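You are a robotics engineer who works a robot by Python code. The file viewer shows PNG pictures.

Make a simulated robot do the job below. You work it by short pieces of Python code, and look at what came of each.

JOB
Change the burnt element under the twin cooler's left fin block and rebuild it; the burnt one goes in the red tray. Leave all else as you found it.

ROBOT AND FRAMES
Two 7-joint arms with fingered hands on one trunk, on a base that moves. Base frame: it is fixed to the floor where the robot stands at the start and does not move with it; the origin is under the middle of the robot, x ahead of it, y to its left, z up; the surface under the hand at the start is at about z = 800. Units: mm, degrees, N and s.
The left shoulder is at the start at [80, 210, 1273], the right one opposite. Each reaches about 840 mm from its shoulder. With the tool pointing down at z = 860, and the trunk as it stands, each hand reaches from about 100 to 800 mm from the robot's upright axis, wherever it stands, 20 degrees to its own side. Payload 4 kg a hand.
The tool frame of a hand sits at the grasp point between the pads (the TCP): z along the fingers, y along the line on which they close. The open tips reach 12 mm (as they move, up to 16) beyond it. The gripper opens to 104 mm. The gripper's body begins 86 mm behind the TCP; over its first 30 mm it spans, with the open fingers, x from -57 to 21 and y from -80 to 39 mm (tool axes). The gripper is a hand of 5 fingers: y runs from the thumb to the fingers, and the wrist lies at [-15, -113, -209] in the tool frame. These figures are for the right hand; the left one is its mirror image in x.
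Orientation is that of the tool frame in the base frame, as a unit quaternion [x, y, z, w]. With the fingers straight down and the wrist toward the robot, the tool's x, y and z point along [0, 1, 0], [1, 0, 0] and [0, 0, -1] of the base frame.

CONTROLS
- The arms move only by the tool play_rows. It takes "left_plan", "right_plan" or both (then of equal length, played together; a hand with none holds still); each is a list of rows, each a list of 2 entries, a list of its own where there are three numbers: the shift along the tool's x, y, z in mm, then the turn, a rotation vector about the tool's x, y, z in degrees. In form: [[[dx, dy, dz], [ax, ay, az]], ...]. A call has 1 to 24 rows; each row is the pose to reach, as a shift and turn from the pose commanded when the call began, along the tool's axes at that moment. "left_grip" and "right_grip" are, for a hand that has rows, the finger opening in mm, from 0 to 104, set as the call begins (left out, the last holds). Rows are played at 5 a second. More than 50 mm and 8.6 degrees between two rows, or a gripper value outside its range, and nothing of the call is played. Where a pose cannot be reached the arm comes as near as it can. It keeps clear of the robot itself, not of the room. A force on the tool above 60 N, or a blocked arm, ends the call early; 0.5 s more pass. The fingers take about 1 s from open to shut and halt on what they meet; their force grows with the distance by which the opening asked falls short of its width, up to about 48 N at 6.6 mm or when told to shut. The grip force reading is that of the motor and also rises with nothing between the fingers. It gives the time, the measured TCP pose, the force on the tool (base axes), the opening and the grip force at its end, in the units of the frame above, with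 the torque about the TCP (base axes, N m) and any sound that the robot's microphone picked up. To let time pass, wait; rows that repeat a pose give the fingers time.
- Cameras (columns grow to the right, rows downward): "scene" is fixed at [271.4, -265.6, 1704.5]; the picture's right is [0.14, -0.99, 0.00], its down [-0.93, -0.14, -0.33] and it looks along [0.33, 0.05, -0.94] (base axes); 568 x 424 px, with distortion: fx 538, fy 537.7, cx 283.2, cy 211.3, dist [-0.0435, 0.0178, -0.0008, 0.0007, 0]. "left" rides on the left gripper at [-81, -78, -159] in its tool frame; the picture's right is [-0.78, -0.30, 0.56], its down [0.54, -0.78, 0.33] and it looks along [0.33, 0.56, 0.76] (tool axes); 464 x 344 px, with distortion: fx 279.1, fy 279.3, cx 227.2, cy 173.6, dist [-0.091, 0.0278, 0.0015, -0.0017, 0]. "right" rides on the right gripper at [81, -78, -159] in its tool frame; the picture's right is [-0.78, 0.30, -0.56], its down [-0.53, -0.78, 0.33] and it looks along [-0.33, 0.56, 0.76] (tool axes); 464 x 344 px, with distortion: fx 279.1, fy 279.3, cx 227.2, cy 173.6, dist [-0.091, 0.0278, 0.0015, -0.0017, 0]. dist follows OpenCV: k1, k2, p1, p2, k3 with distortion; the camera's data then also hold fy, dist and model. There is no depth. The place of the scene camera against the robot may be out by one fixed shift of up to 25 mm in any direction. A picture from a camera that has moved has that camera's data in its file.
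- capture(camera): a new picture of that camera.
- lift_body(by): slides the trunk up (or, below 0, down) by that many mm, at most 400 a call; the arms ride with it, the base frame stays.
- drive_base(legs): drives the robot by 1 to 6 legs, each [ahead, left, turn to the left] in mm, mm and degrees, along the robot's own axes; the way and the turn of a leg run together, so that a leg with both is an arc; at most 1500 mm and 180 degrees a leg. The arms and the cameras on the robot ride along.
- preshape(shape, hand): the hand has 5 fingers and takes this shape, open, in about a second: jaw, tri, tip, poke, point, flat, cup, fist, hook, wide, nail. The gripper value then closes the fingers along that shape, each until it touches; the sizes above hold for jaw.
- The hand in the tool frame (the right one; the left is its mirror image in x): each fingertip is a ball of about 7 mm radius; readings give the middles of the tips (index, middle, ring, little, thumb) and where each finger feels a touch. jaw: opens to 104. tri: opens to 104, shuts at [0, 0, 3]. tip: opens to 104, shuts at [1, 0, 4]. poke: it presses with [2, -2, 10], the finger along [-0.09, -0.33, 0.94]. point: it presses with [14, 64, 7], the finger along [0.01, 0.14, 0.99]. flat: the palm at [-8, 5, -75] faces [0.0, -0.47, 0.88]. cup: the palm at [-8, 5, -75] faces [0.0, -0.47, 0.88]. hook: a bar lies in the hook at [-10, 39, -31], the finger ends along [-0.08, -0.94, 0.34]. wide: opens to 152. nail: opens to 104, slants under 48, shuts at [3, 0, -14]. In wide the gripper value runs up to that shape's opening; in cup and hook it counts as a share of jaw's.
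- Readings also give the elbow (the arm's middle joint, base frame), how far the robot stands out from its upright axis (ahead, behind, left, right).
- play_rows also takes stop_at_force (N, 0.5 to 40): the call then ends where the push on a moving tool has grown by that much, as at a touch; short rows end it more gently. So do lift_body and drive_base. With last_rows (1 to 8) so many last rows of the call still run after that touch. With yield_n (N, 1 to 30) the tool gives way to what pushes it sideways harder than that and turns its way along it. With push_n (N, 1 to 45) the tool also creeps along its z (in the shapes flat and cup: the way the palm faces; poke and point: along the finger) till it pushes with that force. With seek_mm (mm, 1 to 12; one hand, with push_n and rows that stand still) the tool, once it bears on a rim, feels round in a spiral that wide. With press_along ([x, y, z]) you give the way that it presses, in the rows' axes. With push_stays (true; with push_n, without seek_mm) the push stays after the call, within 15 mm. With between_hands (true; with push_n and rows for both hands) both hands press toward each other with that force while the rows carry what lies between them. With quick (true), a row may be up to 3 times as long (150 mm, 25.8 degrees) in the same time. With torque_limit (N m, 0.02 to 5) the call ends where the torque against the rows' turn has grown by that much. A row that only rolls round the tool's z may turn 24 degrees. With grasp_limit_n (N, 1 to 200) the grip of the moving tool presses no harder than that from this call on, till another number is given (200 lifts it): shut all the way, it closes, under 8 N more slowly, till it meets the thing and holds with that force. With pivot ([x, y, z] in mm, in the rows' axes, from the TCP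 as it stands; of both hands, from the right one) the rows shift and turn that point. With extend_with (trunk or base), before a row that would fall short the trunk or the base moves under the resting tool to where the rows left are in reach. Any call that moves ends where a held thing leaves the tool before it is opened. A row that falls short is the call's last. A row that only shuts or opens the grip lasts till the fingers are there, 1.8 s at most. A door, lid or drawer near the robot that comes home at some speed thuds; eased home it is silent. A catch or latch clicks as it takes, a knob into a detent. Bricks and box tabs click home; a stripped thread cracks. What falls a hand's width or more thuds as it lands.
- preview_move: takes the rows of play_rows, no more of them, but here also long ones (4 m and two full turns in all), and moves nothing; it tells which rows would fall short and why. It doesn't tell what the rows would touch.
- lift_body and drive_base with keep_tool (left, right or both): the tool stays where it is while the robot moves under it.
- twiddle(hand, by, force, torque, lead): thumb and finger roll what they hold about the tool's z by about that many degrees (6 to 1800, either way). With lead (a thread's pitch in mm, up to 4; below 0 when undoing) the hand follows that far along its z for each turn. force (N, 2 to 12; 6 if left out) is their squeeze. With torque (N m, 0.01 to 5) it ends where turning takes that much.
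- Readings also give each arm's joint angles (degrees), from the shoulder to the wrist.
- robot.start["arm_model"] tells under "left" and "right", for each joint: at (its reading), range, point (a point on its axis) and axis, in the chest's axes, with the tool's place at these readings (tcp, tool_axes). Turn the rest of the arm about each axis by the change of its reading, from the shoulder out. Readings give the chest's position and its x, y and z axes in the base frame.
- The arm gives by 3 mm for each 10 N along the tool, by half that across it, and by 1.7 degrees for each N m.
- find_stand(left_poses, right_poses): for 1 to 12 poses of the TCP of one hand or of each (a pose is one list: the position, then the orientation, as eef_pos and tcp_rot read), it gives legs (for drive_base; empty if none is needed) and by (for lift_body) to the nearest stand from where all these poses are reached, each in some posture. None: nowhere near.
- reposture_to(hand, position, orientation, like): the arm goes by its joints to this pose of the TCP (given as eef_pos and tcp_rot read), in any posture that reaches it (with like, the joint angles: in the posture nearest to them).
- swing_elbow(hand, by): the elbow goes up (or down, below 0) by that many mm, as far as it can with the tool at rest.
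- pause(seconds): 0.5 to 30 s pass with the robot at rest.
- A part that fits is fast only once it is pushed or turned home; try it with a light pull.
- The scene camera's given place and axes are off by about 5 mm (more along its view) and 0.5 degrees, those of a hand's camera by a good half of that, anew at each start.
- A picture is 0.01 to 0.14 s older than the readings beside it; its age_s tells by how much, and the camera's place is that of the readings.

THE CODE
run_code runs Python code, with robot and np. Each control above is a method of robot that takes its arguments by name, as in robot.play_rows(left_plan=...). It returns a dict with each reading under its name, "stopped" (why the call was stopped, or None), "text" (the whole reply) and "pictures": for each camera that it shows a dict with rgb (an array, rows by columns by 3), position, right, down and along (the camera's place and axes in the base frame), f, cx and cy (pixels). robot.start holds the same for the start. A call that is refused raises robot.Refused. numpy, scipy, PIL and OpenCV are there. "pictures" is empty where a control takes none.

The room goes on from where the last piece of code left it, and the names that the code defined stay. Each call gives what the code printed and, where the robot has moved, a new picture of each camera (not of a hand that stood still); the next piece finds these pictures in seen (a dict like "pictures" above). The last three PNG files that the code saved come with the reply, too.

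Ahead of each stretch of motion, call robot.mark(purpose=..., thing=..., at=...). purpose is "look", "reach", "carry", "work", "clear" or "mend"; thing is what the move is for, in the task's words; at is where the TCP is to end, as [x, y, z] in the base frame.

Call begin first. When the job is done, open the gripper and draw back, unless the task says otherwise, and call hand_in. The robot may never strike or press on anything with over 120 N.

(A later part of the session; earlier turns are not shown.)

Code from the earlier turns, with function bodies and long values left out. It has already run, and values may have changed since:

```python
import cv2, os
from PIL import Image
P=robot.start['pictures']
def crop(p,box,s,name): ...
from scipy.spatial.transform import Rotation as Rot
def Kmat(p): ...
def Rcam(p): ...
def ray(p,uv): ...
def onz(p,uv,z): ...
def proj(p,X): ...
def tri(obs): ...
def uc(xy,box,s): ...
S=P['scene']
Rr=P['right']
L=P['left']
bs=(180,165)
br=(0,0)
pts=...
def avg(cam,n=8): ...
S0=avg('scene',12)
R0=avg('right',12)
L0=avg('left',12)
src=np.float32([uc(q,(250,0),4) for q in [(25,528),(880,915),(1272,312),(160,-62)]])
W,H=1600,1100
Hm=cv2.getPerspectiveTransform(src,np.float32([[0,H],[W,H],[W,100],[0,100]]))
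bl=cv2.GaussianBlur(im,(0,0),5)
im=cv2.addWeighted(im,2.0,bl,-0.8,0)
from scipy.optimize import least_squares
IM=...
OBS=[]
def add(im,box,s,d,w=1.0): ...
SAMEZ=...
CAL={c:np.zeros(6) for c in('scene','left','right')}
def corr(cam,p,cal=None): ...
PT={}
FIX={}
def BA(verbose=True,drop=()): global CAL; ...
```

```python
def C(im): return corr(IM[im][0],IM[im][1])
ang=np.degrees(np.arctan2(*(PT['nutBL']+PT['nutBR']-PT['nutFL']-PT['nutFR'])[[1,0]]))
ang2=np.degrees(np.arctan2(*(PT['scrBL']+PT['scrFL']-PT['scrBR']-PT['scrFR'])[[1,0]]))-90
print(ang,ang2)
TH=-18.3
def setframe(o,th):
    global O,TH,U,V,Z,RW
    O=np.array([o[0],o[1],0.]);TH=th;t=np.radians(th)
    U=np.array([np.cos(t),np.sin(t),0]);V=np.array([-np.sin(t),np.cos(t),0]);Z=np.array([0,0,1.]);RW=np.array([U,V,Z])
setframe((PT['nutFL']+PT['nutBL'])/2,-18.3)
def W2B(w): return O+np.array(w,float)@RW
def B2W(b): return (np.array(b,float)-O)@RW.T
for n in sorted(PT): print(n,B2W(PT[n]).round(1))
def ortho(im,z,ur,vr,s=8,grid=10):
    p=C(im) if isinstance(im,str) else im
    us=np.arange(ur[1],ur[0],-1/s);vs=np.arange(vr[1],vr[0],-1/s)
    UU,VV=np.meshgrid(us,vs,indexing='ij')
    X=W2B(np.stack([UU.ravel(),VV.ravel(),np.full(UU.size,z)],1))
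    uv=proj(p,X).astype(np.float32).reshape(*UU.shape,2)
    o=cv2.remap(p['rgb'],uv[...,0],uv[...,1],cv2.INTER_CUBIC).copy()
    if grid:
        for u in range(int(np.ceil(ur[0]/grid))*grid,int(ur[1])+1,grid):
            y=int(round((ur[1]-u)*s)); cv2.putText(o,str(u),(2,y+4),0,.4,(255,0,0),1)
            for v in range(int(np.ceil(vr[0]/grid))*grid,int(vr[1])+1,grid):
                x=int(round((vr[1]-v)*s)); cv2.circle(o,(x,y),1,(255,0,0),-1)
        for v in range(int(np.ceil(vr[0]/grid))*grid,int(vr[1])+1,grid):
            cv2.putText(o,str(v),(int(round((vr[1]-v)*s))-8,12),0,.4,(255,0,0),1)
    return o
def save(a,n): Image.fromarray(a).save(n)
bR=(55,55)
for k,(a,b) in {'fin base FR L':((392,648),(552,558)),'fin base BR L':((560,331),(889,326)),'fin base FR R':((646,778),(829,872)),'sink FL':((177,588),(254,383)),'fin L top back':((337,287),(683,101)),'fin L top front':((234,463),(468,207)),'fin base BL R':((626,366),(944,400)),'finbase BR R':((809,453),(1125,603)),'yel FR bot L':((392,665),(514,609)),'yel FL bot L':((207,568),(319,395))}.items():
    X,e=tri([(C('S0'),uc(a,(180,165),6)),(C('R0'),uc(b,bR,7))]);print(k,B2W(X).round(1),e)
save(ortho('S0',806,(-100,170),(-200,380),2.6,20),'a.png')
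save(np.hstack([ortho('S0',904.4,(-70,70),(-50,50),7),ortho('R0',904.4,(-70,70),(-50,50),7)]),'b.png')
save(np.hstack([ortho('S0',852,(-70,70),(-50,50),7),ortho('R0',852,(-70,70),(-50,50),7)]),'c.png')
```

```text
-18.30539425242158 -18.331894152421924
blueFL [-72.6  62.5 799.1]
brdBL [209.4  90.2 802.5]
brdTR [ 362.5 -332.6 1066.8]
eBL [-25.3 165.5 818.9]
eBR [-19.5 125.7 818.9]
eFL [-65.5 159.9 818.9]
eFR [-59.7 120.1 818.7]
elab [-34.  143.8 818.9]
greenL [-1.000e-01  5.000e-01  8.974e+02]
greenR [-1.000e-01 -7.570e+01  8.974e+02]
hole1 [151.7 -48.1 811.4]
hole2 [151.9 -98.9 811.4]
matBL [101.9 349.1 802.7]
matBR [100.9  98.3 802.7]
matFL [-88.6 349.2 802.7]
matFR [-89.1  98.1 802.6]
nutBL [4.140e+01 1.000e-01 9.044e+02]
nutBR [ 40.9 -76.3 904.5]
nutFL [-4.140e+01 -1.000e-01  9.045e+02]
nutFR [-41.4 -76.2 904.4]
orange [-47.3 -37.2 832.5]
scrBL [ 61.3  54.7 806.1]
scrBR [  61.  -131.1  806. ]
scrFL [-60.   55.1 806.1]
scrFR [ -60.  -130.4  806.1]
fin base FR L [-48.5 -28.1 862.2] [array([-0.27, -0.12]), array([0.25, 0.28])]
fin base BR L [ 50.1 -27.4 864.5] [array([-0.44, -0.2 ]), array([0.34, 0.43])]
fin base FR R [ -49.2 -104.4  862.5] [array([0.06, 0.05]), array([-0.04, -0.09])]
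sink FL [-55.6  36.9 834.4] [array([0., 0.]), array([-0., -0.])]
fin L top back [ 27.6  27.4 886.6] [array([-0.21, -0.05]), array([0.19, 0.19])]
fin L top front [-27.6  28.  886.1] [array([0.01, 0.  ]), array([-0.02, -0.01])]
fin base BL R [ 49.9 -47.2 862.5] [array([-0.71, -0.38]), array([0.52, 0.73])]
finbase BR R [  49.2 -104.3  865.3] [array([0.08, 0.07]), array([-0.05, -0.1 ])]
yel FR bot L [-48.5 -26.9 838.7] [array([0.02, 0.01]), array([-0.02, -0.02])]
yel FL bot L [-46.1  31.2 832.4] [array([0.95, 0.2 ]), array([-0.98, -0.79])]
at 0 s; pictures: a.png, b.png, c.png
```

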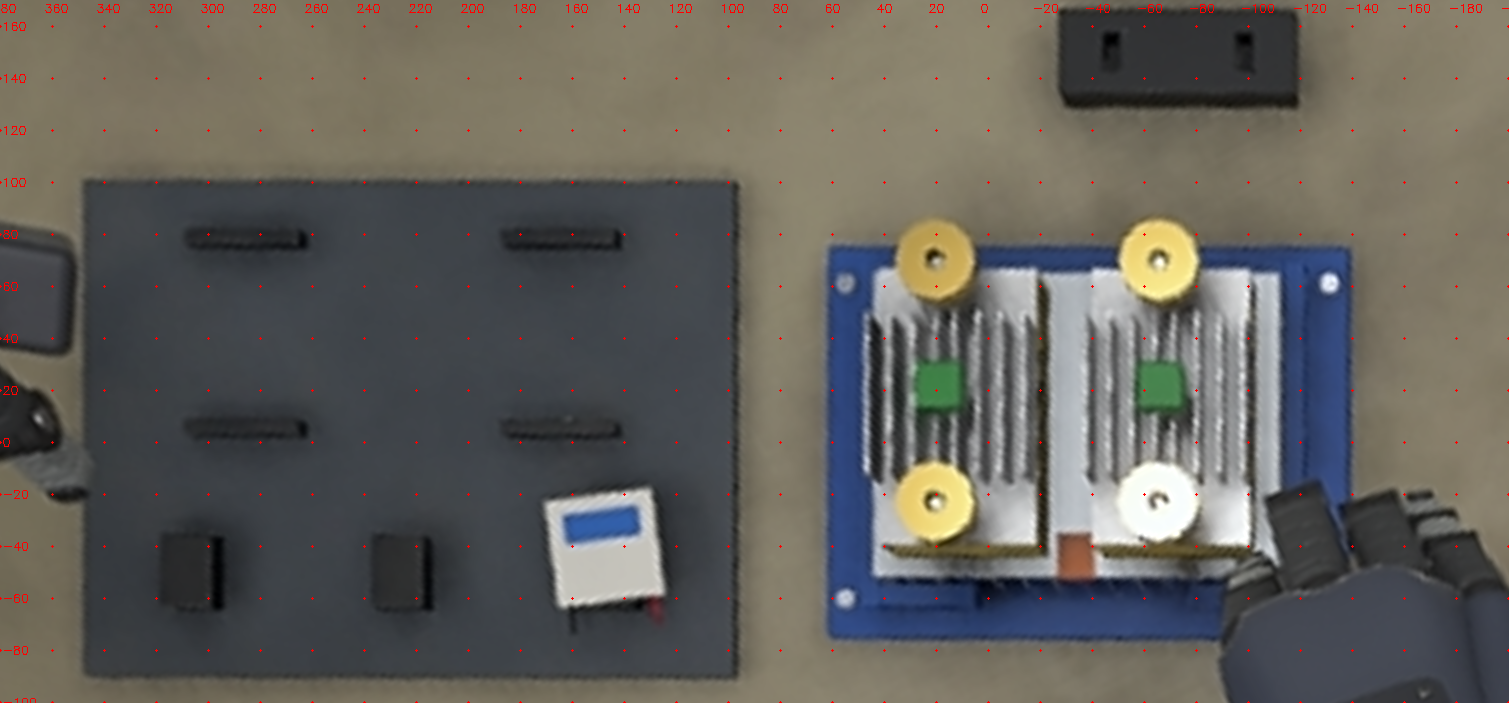

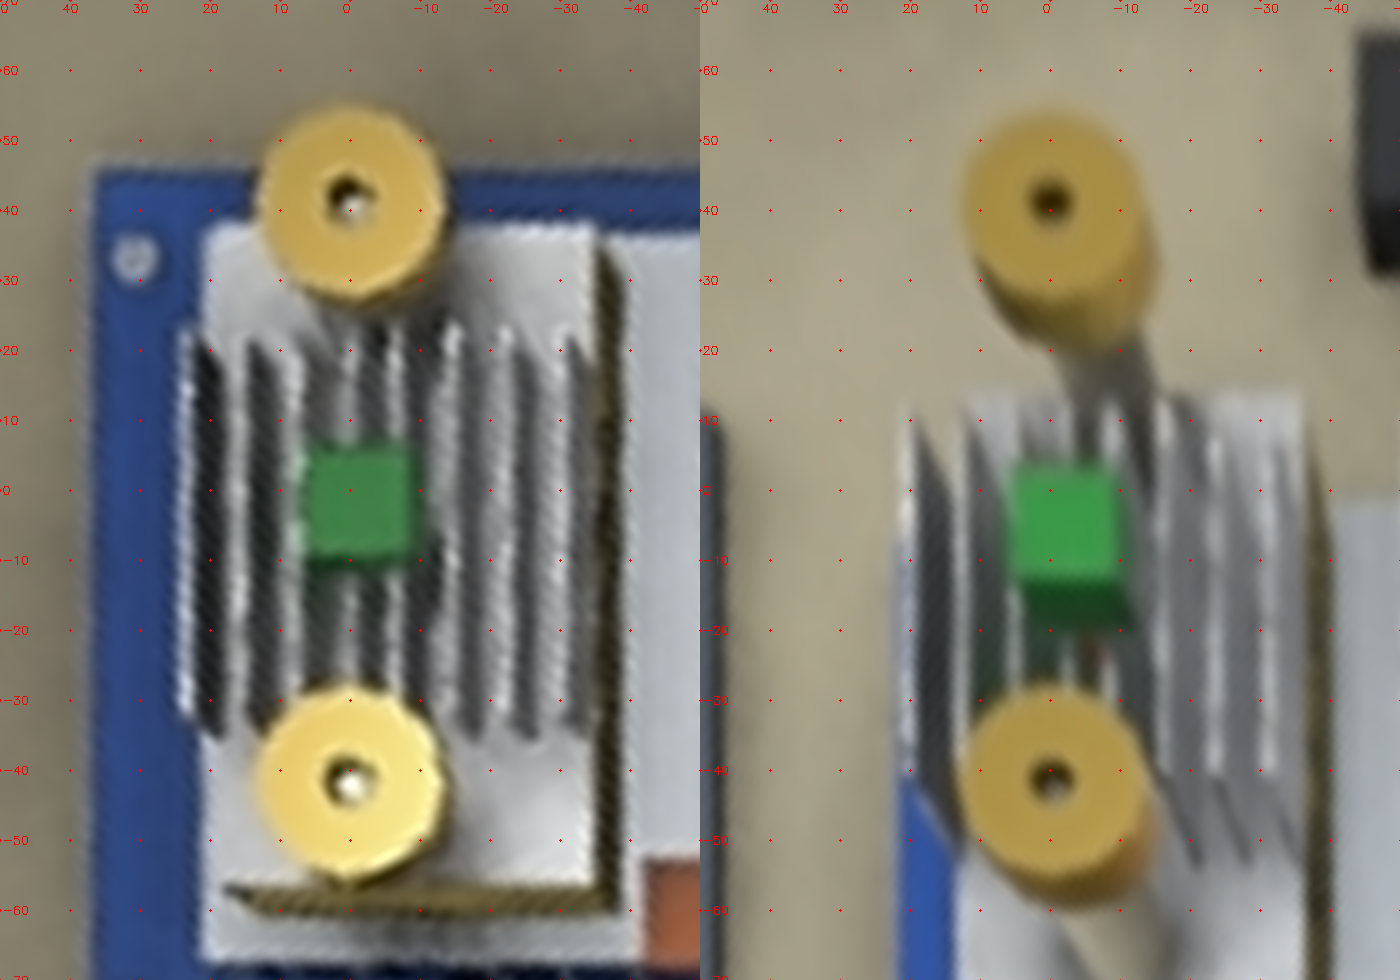

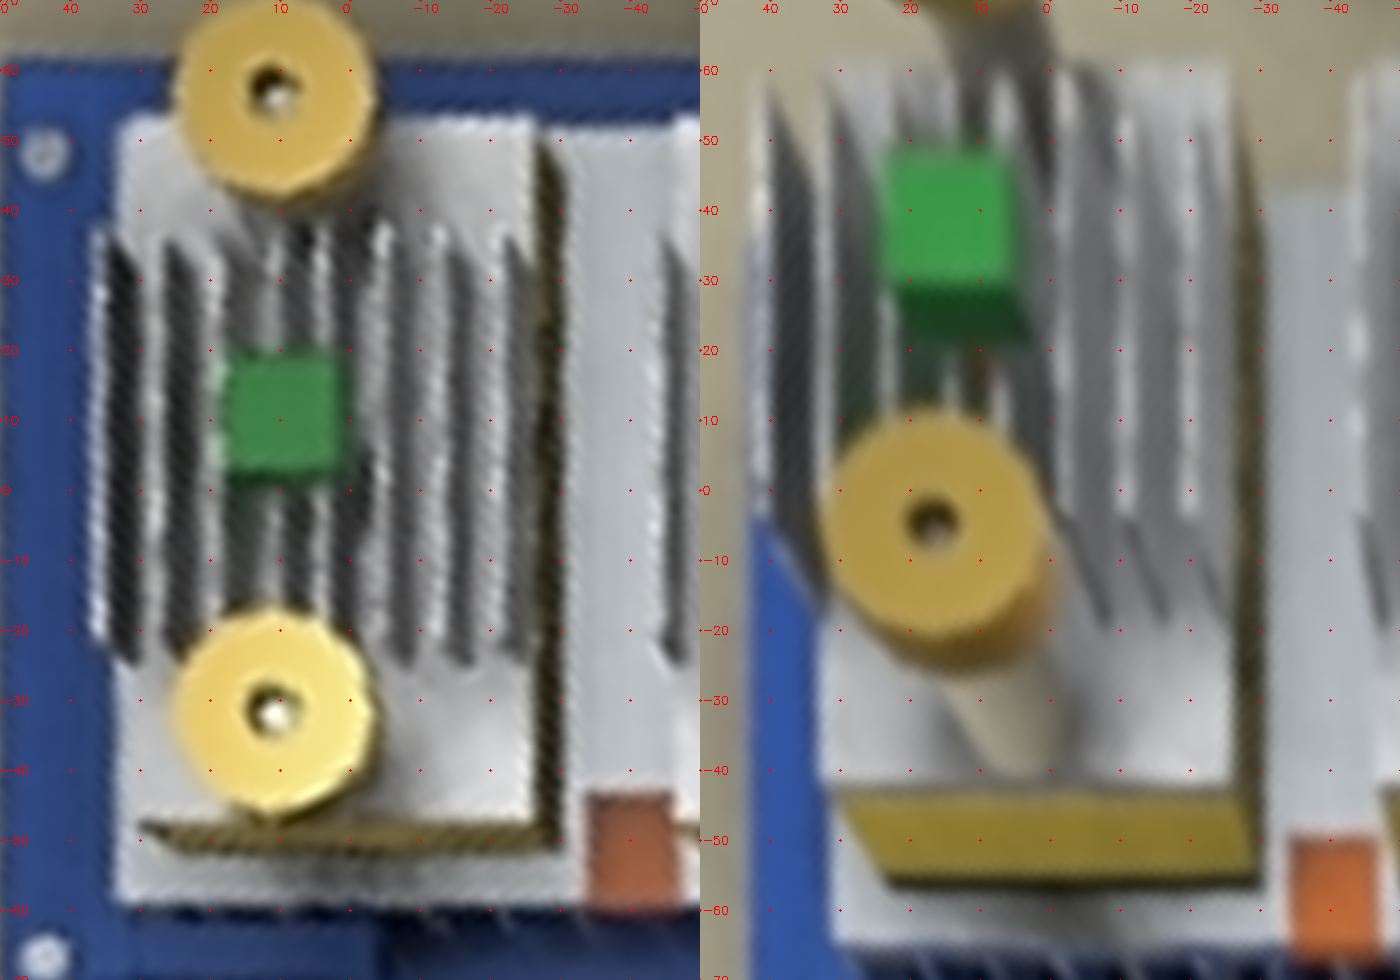

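```python
AM=robot.start['arm_model']
def fk(h,q):
    m=AM[h];R=np.eye(3);t=np.zeros(3);pts=[]
    for i in range(7):
        a=np.array(m['axis'][i]);a=a/np.linalg.norm(a);p=np.array(m['point'][i]);pts.append(R@p+t)
        Ri=Rot.from_rotvec(a*np.radians(q[i]-m['at'][i])).as_matrix()
        t=t+R@(p-Ri@p);R=R@Ri
    return R@np.array(m['tcp'])+t,R@np.array(m['tool_axes']).T,np.array(pts)
def ik(h,p,Rt,q0):
    m=AM[h];rg=np.array(m['range'],float);mid=rg.mean(1);hw=(rg[:,1]-rg[:,0])/2
    def f(q):
        pp,RR,_=fk(h,q)
        return np.concatenate([pp-p,Rot.from_matrix(RR@Rt.T).as_rotvec()*300,0.5*((q-mid)/hw)**3,0.002*(q-q0)])
    s=least_squares(f,np.clip(q0,rg[:,0]+1,rg[:,1]-1),bounds=(rg[:,0],rg[:,1]))
    return s.x,np.linalg.norm(s.fun[:6]),np.minimum(s.x-rg[:,0],rg[:,1]-s.x).min()
def Ryaw(y):  # tool y heading y deg (base), z down
    t=np.radians(y);yy=np.array([np.cos(t),np.sin(t),0]);zz=np.array([0,0,-1.]);return np.array([np.cross(yy,zz),yy,zz]).T
for n,q in {'trayBL':(390,285),'trayBR':(453,307),'trayFR':(433,374),'trayFL':(365,347)}.items(): print(n,B2W(onz(C('S0'),q,830)).round(0))
for q in [(17,212),(150,283),(400,405),(166,0)]: print('edge',B2W(onz(C('S0'),q,800)).round(0))
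print('robot',B2W([0,0,0]))
LP=[(0,0,836),(41,0,950),(-41,0,900),(42,164,825),(42,285,815),(-50,145,820),(-50,307,820),(152,-48,820)]
RP=[(0,0,836),(0,0,950),(152,-48,820),(10,-290,830)]
def evalstand(ub,vb,hd,dz):
    b=W2B([ub,vb,0]);Rb=Rot.from_euler('z',hd,degrees=True).as_matrix();c=b+np.array([0,0,1272+dz])+Rb@np.array([4,0,0])
    for h,PP,yw in(('left',LP,TH-90),('right',RP,TH+90)):
        q=np.array(AM[h]['at'])
        for w in PP:
            q,e,mg=ik(h,Rb.T@(W2B(w)-c),Rb.T@Ryaw(yw),q)
            el=B2W(Rb@fk(h,q)[2][3]+c)
            print(h,w,q.round(0),round(e,1),round(mg),el.round(0))
print('as is');evalstand(-546,-10,0,0)
print('closer');evalstand(-440,-10,TH,-60)
```

```text
trayBL [  46. -246.  830.]
trayBR [  59. -352.  830.]
trayFR [ -54. -362.  830.]
trayFL [ -63. -250.  830.]
edge [-126.  398.  800.]
edge [-127.  117.  800.]
edge [-117. -339.  800.]
edge [397. 401. 800.]
robot [-546.24078021  -10.44794787    0.        ]
as is
left (0, 0, 836) [-29.  67.  31.   2.   9. -67. -96.] 3.6 0 [-273.  153. 1139.]
left (41, 0, 950) [-29.  79.  59.   2. -21. -75. -89.] 8.7 0 [-251.  144. 1204.]
left (-41, 0, 900) [-49.  60.  58.  43. -11. -90. -96.] 0.0 25 [-324.   73. 1113.]
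left (42, 164, 825) [ -14.   68.   94.    2.  -55.  -73. -110.] 33.2 0 [-256.  219. 1161.]
left (42, 285, 815) [  -2.   68.  107.    2.  -71.  -76. -119.] 53.9 0 [-260.  274. 1166.]
left (-50, 145, 820) [ -34.   61.   85.   36.  -35.  -87. -121.] 0.0 28 [-288.  127. 1125.]
left (-50, 307, 820) [  -2.   63.   67.   12.  -30.  -88. -125.] 0.0 10 [-276.  272. 1131.]
left (152, -48, 820) [-32.  70. 119.   2. -77. -53. -96.] 129.4 0 [-262.  129. 1179.]
right (0, 0, 836) [ 27.  31. -30.  66.  50. -82. -73.] 0.0 33 [-266. -214. 1007.]
right (0, 0, 950) [ 46.  54. -68.  79.  78. -77. -51.] 0.0 38 [-201. -311. 1090.]
right (152, -48, 820) [  17.   66.  -56.    2.   95.  -68. -102.] 16.8 0 [-133. -193. 1141.]
right (10, -290, 830) [  70.   55.  -73.   47.   90.  -84. -103.] 0.0 31 [-270. -385. 1094.]
closer
left (0, 0, 836) [ 28.  38. -63.  84.  63. -78. -53.] 0.0 37 [-210.  298.  970.]
left (41, 0, 950) [ 27.  66. -72.  82.  88. -75. -43.] 0.0 40 [-126.  341. 1084.]
left (-41, 0, 900) [ 38.  58. -85.  99.  79. -68. -35.] 0.0 47 [-170.  372. 1053.]
left (42, 164, 825) [ 50.  55. -82.  73.  90. -75. -75.] 0.0 40 [-217.  401. 1039.]
left (42, 285, 815) [ 58.  59. -82.  61.  97. -82. -93.] 0.0 33 [-240.  429. 1056.]
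left (-50, 145, 820) [ 67.  51. -96.  95.  84. -71. -66.] 0.0 40 [-286.  424. 1025.]
left (-50, 307, 820) [ 80.  60. -95.  80.  99. -80. -92.] 0.0 27 [-331.  461. 1065.]
left (152, -48, 820) [ -2.  64. -61.  28.  90. -66. -75.] 0.0 26 [ -93.  211. 1073.]
right (0, 0, 836) [ 19.  34. -52.  83.  57. -82. -54.] 0.0 33 [-216. -285.  956.]
right (0, 0, 950) [ 28.  63. -73.  91.  83. -74. -35.] 0.0 41 [-133. -360. 1072.]
right (152, -48, 820) [ 10.  61. -60.  35.  86. -71. -78.] 0.0 33 [-108. -280. 1059.]
right (10, -290, 830) [ 65.  59. -85.  73.  96. -82. -87.] 0.0 33 [-270. -460. 1055.]
at 0 s; pictures: none, as the robot has not moved
```

```python
for z in (150,250,350,450):
    print(z,[onz(C('S0'),q,z).round(0) for q in [(108,423),(148,395),(190,398),(228,410)]],onz(C('R0'),(18,330),z).round(0))
print('legs',B2W(onz(C('R0'),(5,150),0)).round(0),B2W(onz(C('R0'),(150,303),0)).round(0))
evalstand(-425,0,TH,-60)
def quat(R): return Rot.from_matrix(R).as_quat()
print(robot.find_stand(left_poses=[list(W2B(w))+list(quat(Ryaw(TH-90))) for w in LP],right_poses=[list(W2B(w))+list(quat(Ryaw(TH+90))) for w in [RP[0],RP[1],RP[3]]])['text'])
g=(np.clip((R0['rgb']/255.)**0.6,0,1)*255).astype(np.uint8);crop(g,(0,0,464,344),3,'a.png')
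g=(np.clip((S0['rgb']/255.)**0.6,0,1)*255).astype(np.uint8);crop(g,(0,0,568,424),2.5,'b.png')
```

```text
150 [array([155., 195., 150.]), array([243., 103., 150.]), array([253., -12., 150.]), array([ 238., -121.,  150.])] [ 159. -199.  150.]
250 [array([163., 166., 250.]), array([245.,  80., 250.]), array([255., -28., 250.]), array([ 241., -130.,  250.])] [ 170. -196.  250.]
350 [array([171., 136., 350.]), array([248.,  57., 350.]), array([257., -44., 350.]), array([ 244., -139.,  350.])] [ 180. -194.  350.]
450 [array([180., 107., 450.]), array([251.,  34., 450.]), array([259., -60., 450.]), array([ 247., -147.,  450.])] [ 191. -192.  450.]
legs [  2. 363.   0.] [  -8. -442.    0.]
left (0, 0, 836) [ 28.  36. -65.  87.  61. -78. -50.] 0.0 37 [-201.  306.  965.]
left (41, 0, 950) [ 27.  65. -73.  85.  86. -74. -39.] 0.0 41 [-112.  350. 1081.]
left (-41, 0, 900) [ 37.  57. -86. 102.  77. -67. -31.] 0.0 45 [-155.  379. 1050.]
left (42, 164, 825) [ 52.  54. -84.  77.  89. -74. -72.] 0.0 41 [-211.  414. 1035.]
left (42, 285, 815) [ 61.  58. -84.  66.  96. -81. -90.] 0.0 34 [-239.  443. 1052.]
left (-50, 145, 820) [ 69.  51. -99.  98.  82. -69. -63.] 0.0 38 [-277.  436. 1025.]
left (-50, 307, 820) [ 82.  61. -98.  85.  99. -78. -90.] 0.0 25 [-328.  474. 1069.]
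left (152, -48, 820) [  0.  63. -65.  34.  89. -64. -70.] 0.0 32 [ -81.  231. 1067.]
right (0, 0, 836) [ 24.  32. -56.  87.  57. -82. -53.] 0.0 33 [-213. -286.  952.]
right (0, 0, 950) [ 31.  63. -75.  95.  83. -74. -33.] 0.0 41 [-127. -363. 1071.]
right (152, -48, 820) [ 15.  59. -64.  42.  87. -71. -76.] 0.0 40 [-103. -292. 1052.]
right (10, -290, 830) [ 69.  59. -87.  75.  97. -82. -88.] 0.0 33 [-270. -456. 1057.]
legs: [[225.0, -150.0, 0.0]]
by: -100.0
at 0 s; pictures: scene, a.png, b.png
```

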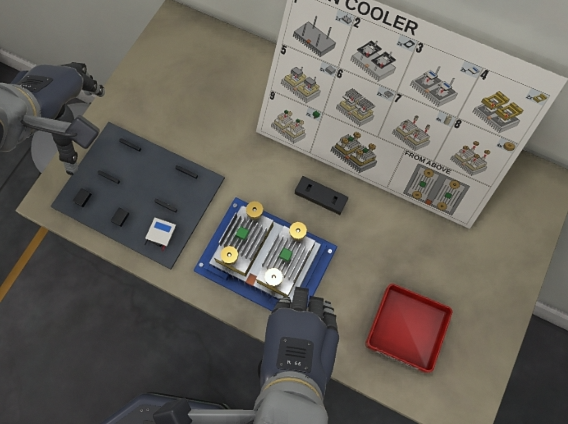

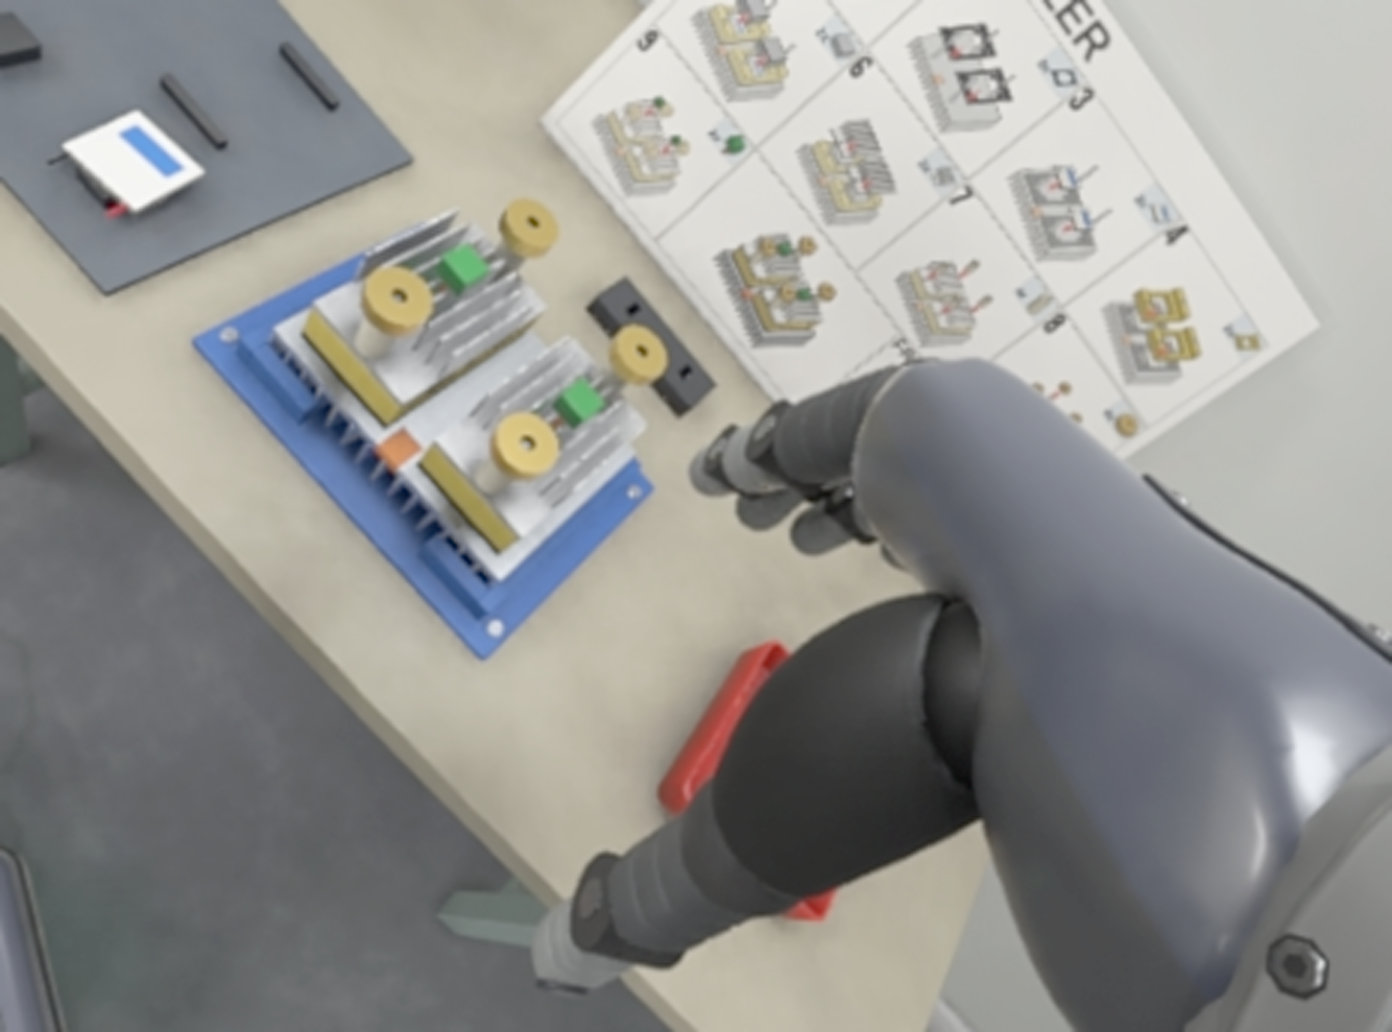

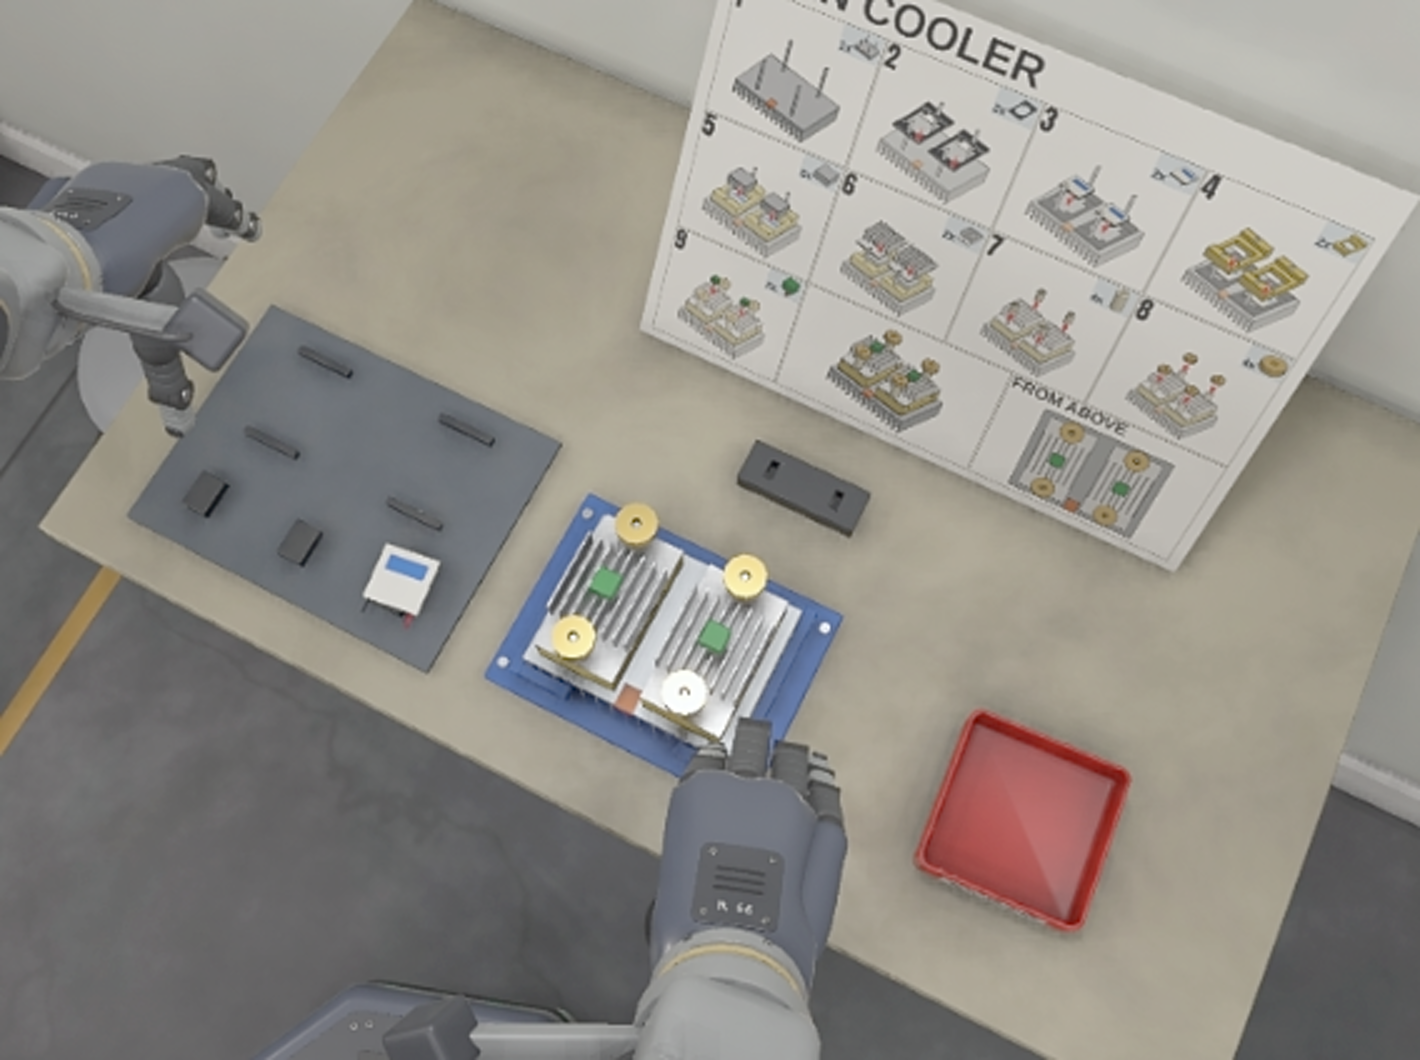

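```python
ST=dict(robot.start)
def upd(r):
    global ST
    for k,v in r.items():
        if k not in('pictures',): ST[k]=v
    return r
def pose(h): return np.array(ST[h+'_eef_pos'],float),Rot.from_quat(ST[h+'_tcp_rot']).as_matrix()
def show(r,h='left'):
    p,R=pose(h);y=R[:,1]
    tilt=RW@R[:,2]
    print(h,'W',B2W(p).round(1),'yaw',round(np.degrees(np.arctan2(y[1],y[0]))-TH,1),'tilt',np.degrees(tilt[:2]).round(1),'F(w)',(RW@np.array(ST[h+'_wrist_force'])).round(1),'T',(RW@np.array(ST[h+'_ft_torque'])).round(2),'gap',ST[h+'_finger_gap'],'gf',ST[h+'_grasp_force'],'stop',r.get('stopped'),'t',ST['time_s'])
    known=('time_s','left_','right_','trunk','robot x','stands','chest')
    for l in r['text'].split('\n'):
        if not l.startswith(known) or 'touch' in l: print('   |',l)
robot.mark(purpose='reach',thing='twin cooler',at=[float(x) for x in W2B([180,54,984])])
r=upd(robot.drive_base(legs=[[135,-8,-18.3]]));print(r['text'])
r=upd(robot.lift_body(by=-70));show(r);show(r,'right');print(ST['robot x, y, heading'],B2W(ST['chest position']))
```

```text
time_s: 2.0
left_eef_pos: [708.1, -163.3, 1054.0]
left_tcp_rot: [0.811, 0.586, 0.0, -0.001]
left_wrist_force: [-0.7, -0.5, 0.0]
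left_ft_torque: [0.05, 0.0, -0.04]
left_finger_gap: 103.6
left_grasp_force: 0.0
left_shape: jaw
left_fingertips: [[-6.1, 58.0, 3.5], [11.6, 58.9, 4.4], [28.7, 59.8, 0.4], [42.4, 57.1, -19.0], [-0.3, -58.9, 1.5]]
left_joint angles: [-14.9, 46.8, -6.8, 84.4, -7.7, -96.1, 17.9]
left_elbow: [442.8, 37.1, 1054.1]
right_eef_pos: [377.5, -378.6, 1023.6]
right_tcp_rot: [0.811, 0.585, 0.001, -0.001]
right_wrist_force: [0.2, 0.3, -0.1]
right_ft_torque: [-0.02, 0.0, 0.03]
right_finger_gap: 103.7
right_grasp_force: 0.0
right_shape: jaw
right_fingertips: [[5.7, 58.2, 3.0], [-11.0, 58.9, 3.4], [-27.7, 58.4, 0.0], [-43.1, 56.8, -18.8], [0.2, -59.1, 1.8]]
right_joint angles: [4.7, 6.5, 17.4, 140.8, 12.3, -111.8, -14.3]
right_elbow: [160.3, -254.9, 971.9]
trunk travel left (down, up): [-648.0, 192.0]
robot x, y, heading: [131.9, -27.8, -18.1]
stands out: [666.0, 270.0, 288.0, 317.0]
chest position: [133.1, -30.0, 1273.4]
chest axes: [[0.9495, -0.3137, -0.0024], [0.3137, 0.9495, 0.0006], [0.0021, -0.0013, 1.0]]
left W [176.7  57.4 984.8] yaw 0.0 tilt [-0.1  0.1] F(w) [ 0.   0.5 -0.6] T [-0.02  0.   -0.01] gap 103.6 gf 0.0 stop None t 3.4
right W [ -69.7 -251.6  955.8] yaw -0.1 tilt [-0.1  0.1] F(w) [ 0.5 -0.5  0.6] T [ 0.01 -0.01 -0.02] gap 103.7 gf 0.1 stop None t 3.4
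[131.9, -27.7, -18.1] [-410.45247546    2.86168369 1203.3       ]
at 3 s; pictures: scene, right, left
```

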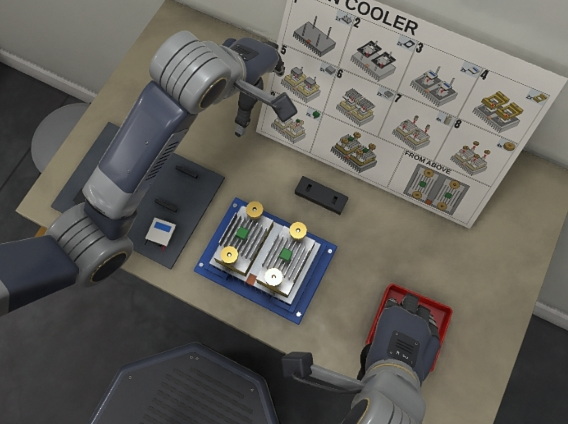

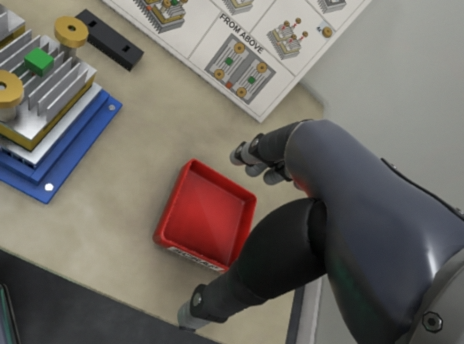

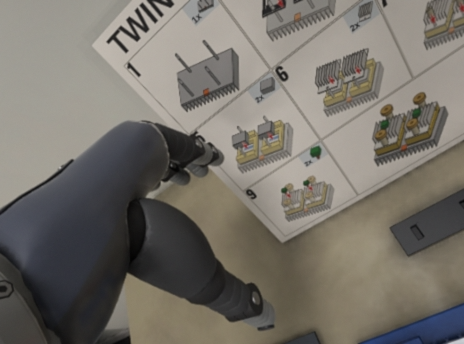

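```python
def grab(name,cam,n=6):
    p=avg(cam,n); IM[name]=(cam,p,None if cam=='scene' else pose(cam)); return p
L1=grab('L1','left');R1=grab('R1','right');S1=grab('S1','scene')
crop(L1,(160,0,464,260),5,'a.png')
crop(R1,(0,0,200,220),6,'b.png')
crop(R1,(140,140,280,290),7,'c.png')
```

```text
at 3 s; pictures: a.png, b.png, c.png
```

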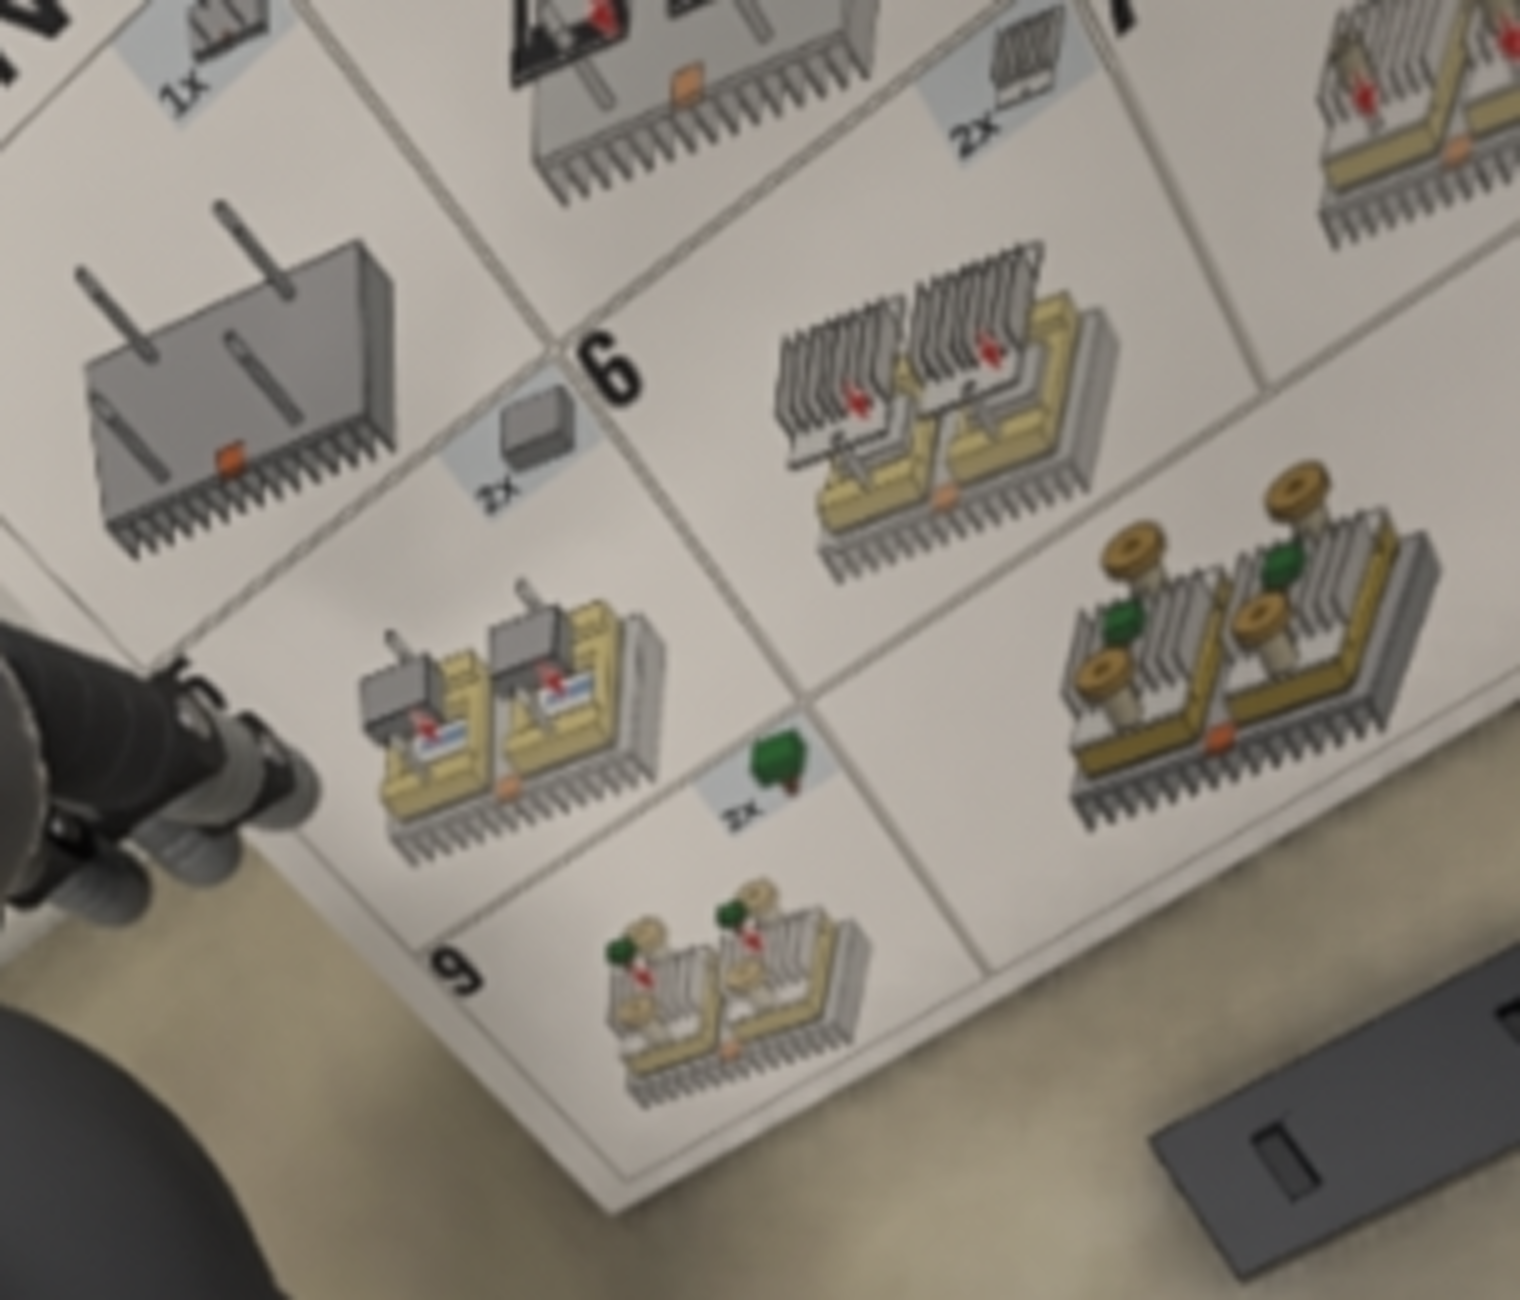

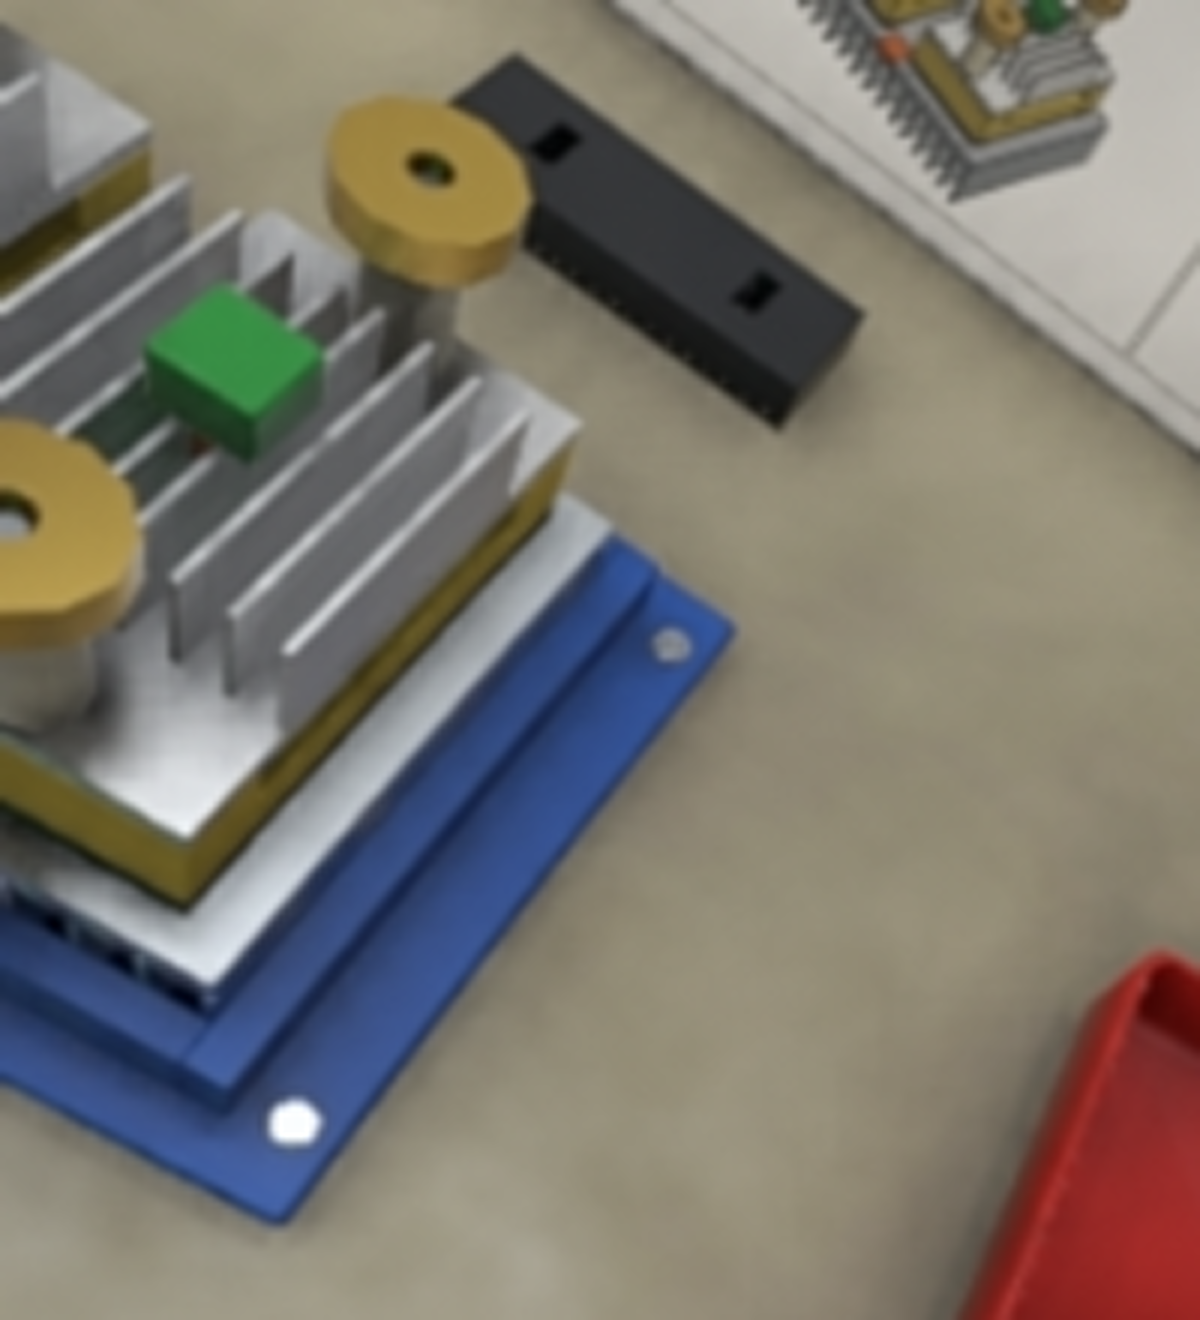

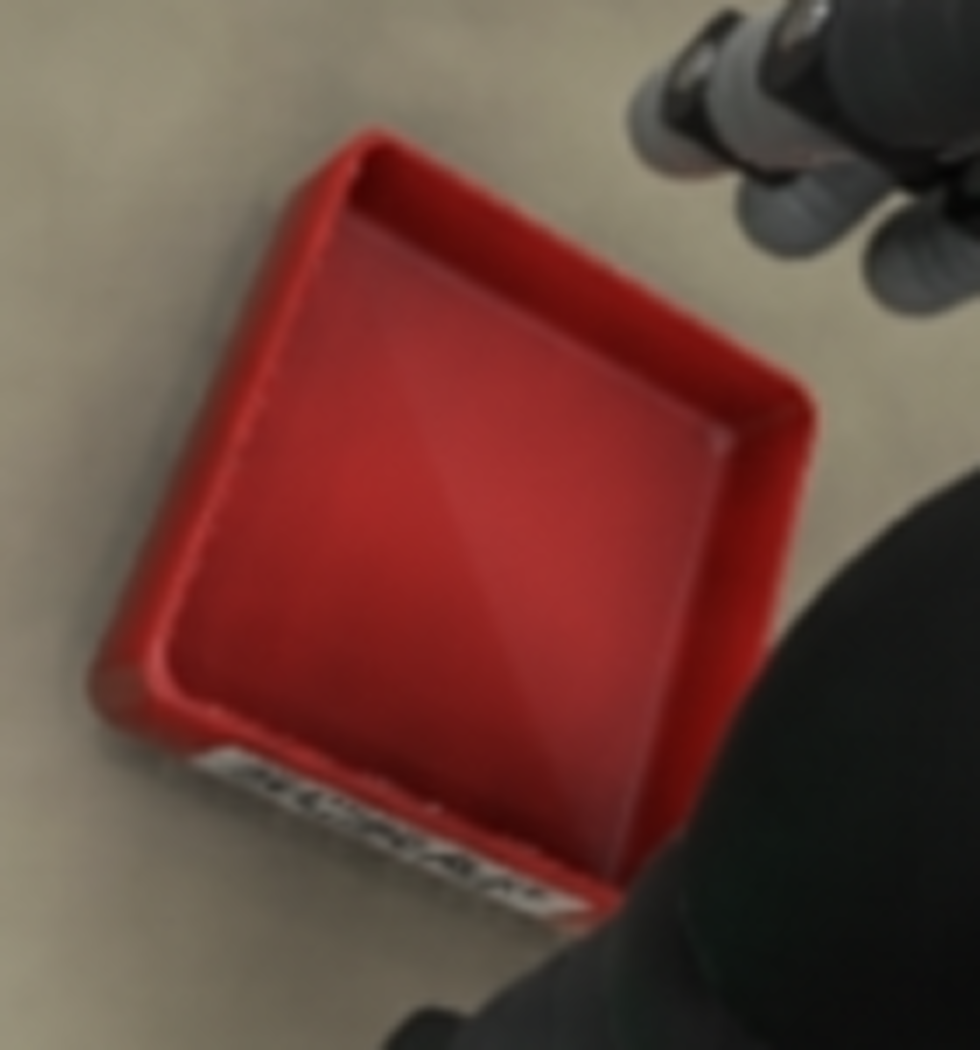

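```python
add('R1',(0,0),6,dict(nutBR=(430,170),nutFR=(10,513),greenR=(234,353),scrBR=(670,646),scrFR=(294,1122),hole1=(557,143),hole2=(757,292),hBL=(517,53),hBR=(864,315)))
add('L1',(160,0),5,dict(hole1=(1285,1160),brdBL=(613,1216),hBL=(1148,1139),hFL=(1243,1280)))
add('S0',(180,165),6,dict(hBL=(738,66),hBR=(1009,194)))
add('R0',(0,0),5,dict(hBL=(1043,461),hBR=(1194,641),hFL=(978,510)))
SAMEZ[5]=['hole1','hole2','hBL','hBR','hFL']
BA(False)
print(CAL)
for n in sorted(PT): print(n,B2W(PT[n]).round(1))
from scipy.interpolate import CubicSpline
from scipy.spatial.transform import Slerp
def Rw(yaw,tu=0,tv=0):
    # yaw relative to cooler; tu,tv: lean about U and V axes (deg)
    return Rot.from_rotvec(np.radians(tu)*U+np.radians(tv)*V).as_matrix()@Ryaw(TH+yaw)
def mkpath(p0,wps,blend):
    P_=[np.array(p0,float)]+[np.array(w,float) for w in wps]
    out=[P_[0]]
    for i in range(1,len(P_)-1):
        a,b,c=P_[i-1],P_[i],P_[i+1];la=np.linalg.norm(a-b);lc=np.linalg.norm(c-b)
        if la<1e-6 or lc<1e-6: continue
        bl=blend[i-1] if np.ndim(blend) else blend
        s=b+(a-b)/la*min(bl,la*.5);e=b+(c-b)/lc*min(bl,lc*.5)
        for t in np.linspace(0,1,12): out.append((1-t)**2*s+2*t*(1-t)*b+t*t*e)
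    out.append(P_[-1]);return np.array(out)
def plan(h,wps,R1=None,step=30,blend=30,n=None,ease=True,rot=(0,1)):
    p0,R0=pose(h);R1=R0 if R1 is None else R1
    pp=mkpath(p0,[W2B(w) for w in wps],blend)
    d=np.r_[0,np.cumsum(np.linalg.norm(np.diff(pp,axis=0),axis=1)+1e-9)]
    rv=Rot.from_matrix(R0.T@R1).as_rotvec();an=np.degrees(np.linalg.norm(rv))
    k=1.35 if ease else 1
    if n is None: n=int(max(1,np.ceil(d[-1]*k/step),np.ceil(an*k/(rot[1]-rot[0])/8)));n=min(n,24)
    t=np.arange(1,n+1)/n
    s=0.3*t+0.7*(3*t*t-2*t**3) if ease else t
    rows=[]
    for si in s:
        p=np.array([np.interp(si*d[-1],d,pp[:,j]) for j in range(3)])
        f=np.clip((si-rot[0])/(rot[1]-rot[0]),0,1)
        rows.append([[float(x) for x in R0.T@(p-p0)],[float(x) for x in np.degrees(rv*f)]])
    return rows
def go(h,wps,R1=None,grip=None,step=30,blend=30,n=None,ease=True,rot=(0,1),hold=0,**kw):
    rows=plan(h,wps,R1,step,blend,n,ease,rot);rows+= [rows[-1]]*hold
    a={h+'_plan':rows}
    if grip is not None: a[h+'_grip']=grip
    r=upd(robot.play_rows(**a,**kw));show(r,h);return r
def mark(p,t,w): robot.mark(purpose=p,thing=t,at=[float(x) for x in W2B(w)])
def here(h='left'): return B2W(pose(h)[0])
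RL=Rw(-90);RR=Rw(90)
print(robot.preview_move(left_plan=plan('left',[(0,0,945)],RL))['text'])
```

```text
rms 0.5681931292155028 [('R0', 'hFL', array([ 3.2, -2.8])), ('S0', 'hole1', array([-0.5,  0.8]))]
{'scene': array([ -2.54353365, -13.46567686,  15.95649035,  -0.06298355,
         0.18522454,   0.03504175]), 'left': array([-0.24554199,  2.23327472,  0.73155758,  0.11876489, -0.09572952,
       -0.22157381]), 'right': array([ 0.29329156, -1.01036321, -1.34386475,  0.29837846,  0.06844149,
       -0.19770169])}
blueFL [-74.8  62.8 804.9]
brdBL [201.7  89.  809.3]
brdTR [ 350.6 -327.3 1068.3]
eBL [-28.  164.4 824.5]
eBR [-22.3 125.  824.4]
eFL [-67.6 158.9 824.4]
eFR [-62.  119.6 824.3]
elab [-36.6 142.9 824.5]
greenL [ -3.    1.2 901.3]
greenR [ -3.2 -74.1 901.3]
hBL [157.4 -27.8 819.5]
hBR [ 156.2 -116.1  819.5]
hFL [125.7 -28.3 819.2]
hole1 [142.4 -47.2 819.7]
hole2 [143.2 -96.6 819.4]
matBL [ 97.6 344.8 808.5]
matBR [ 96.   97.6 808.5]
matFL [-89.9 346.2 808.5]
matFR [-91.1  98.  808.4]
nutBL [3.80e+01 7.00e-01 9.08e+02]
nutBR [ 37.2 -74.8 908.1]
nutFL [-4.36e+01  7.00e-01  9.08e+02]
nutFR [-43.7 -74.6 907.9]
orange [-50.  -35.8 837.6]
scrBL [ 56.8  54.8 811.9]
scrBR [  55.8 -128.3  811.9]
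scrFL [-62.5  55.3 811.9]
scrFR [ -63.1 -127.8  811.9]
every row is in reach
left fingertips at the last pose, as now bent (base frame): [[497.0, -213.0, 941.0], [513.0, -219.0, 940.0], [529.0, -226.0, 945.0], [544.0, -227.0, 964.0], [540.0, -104.0, 942.0]]
at 3 s; pictures: scene
```

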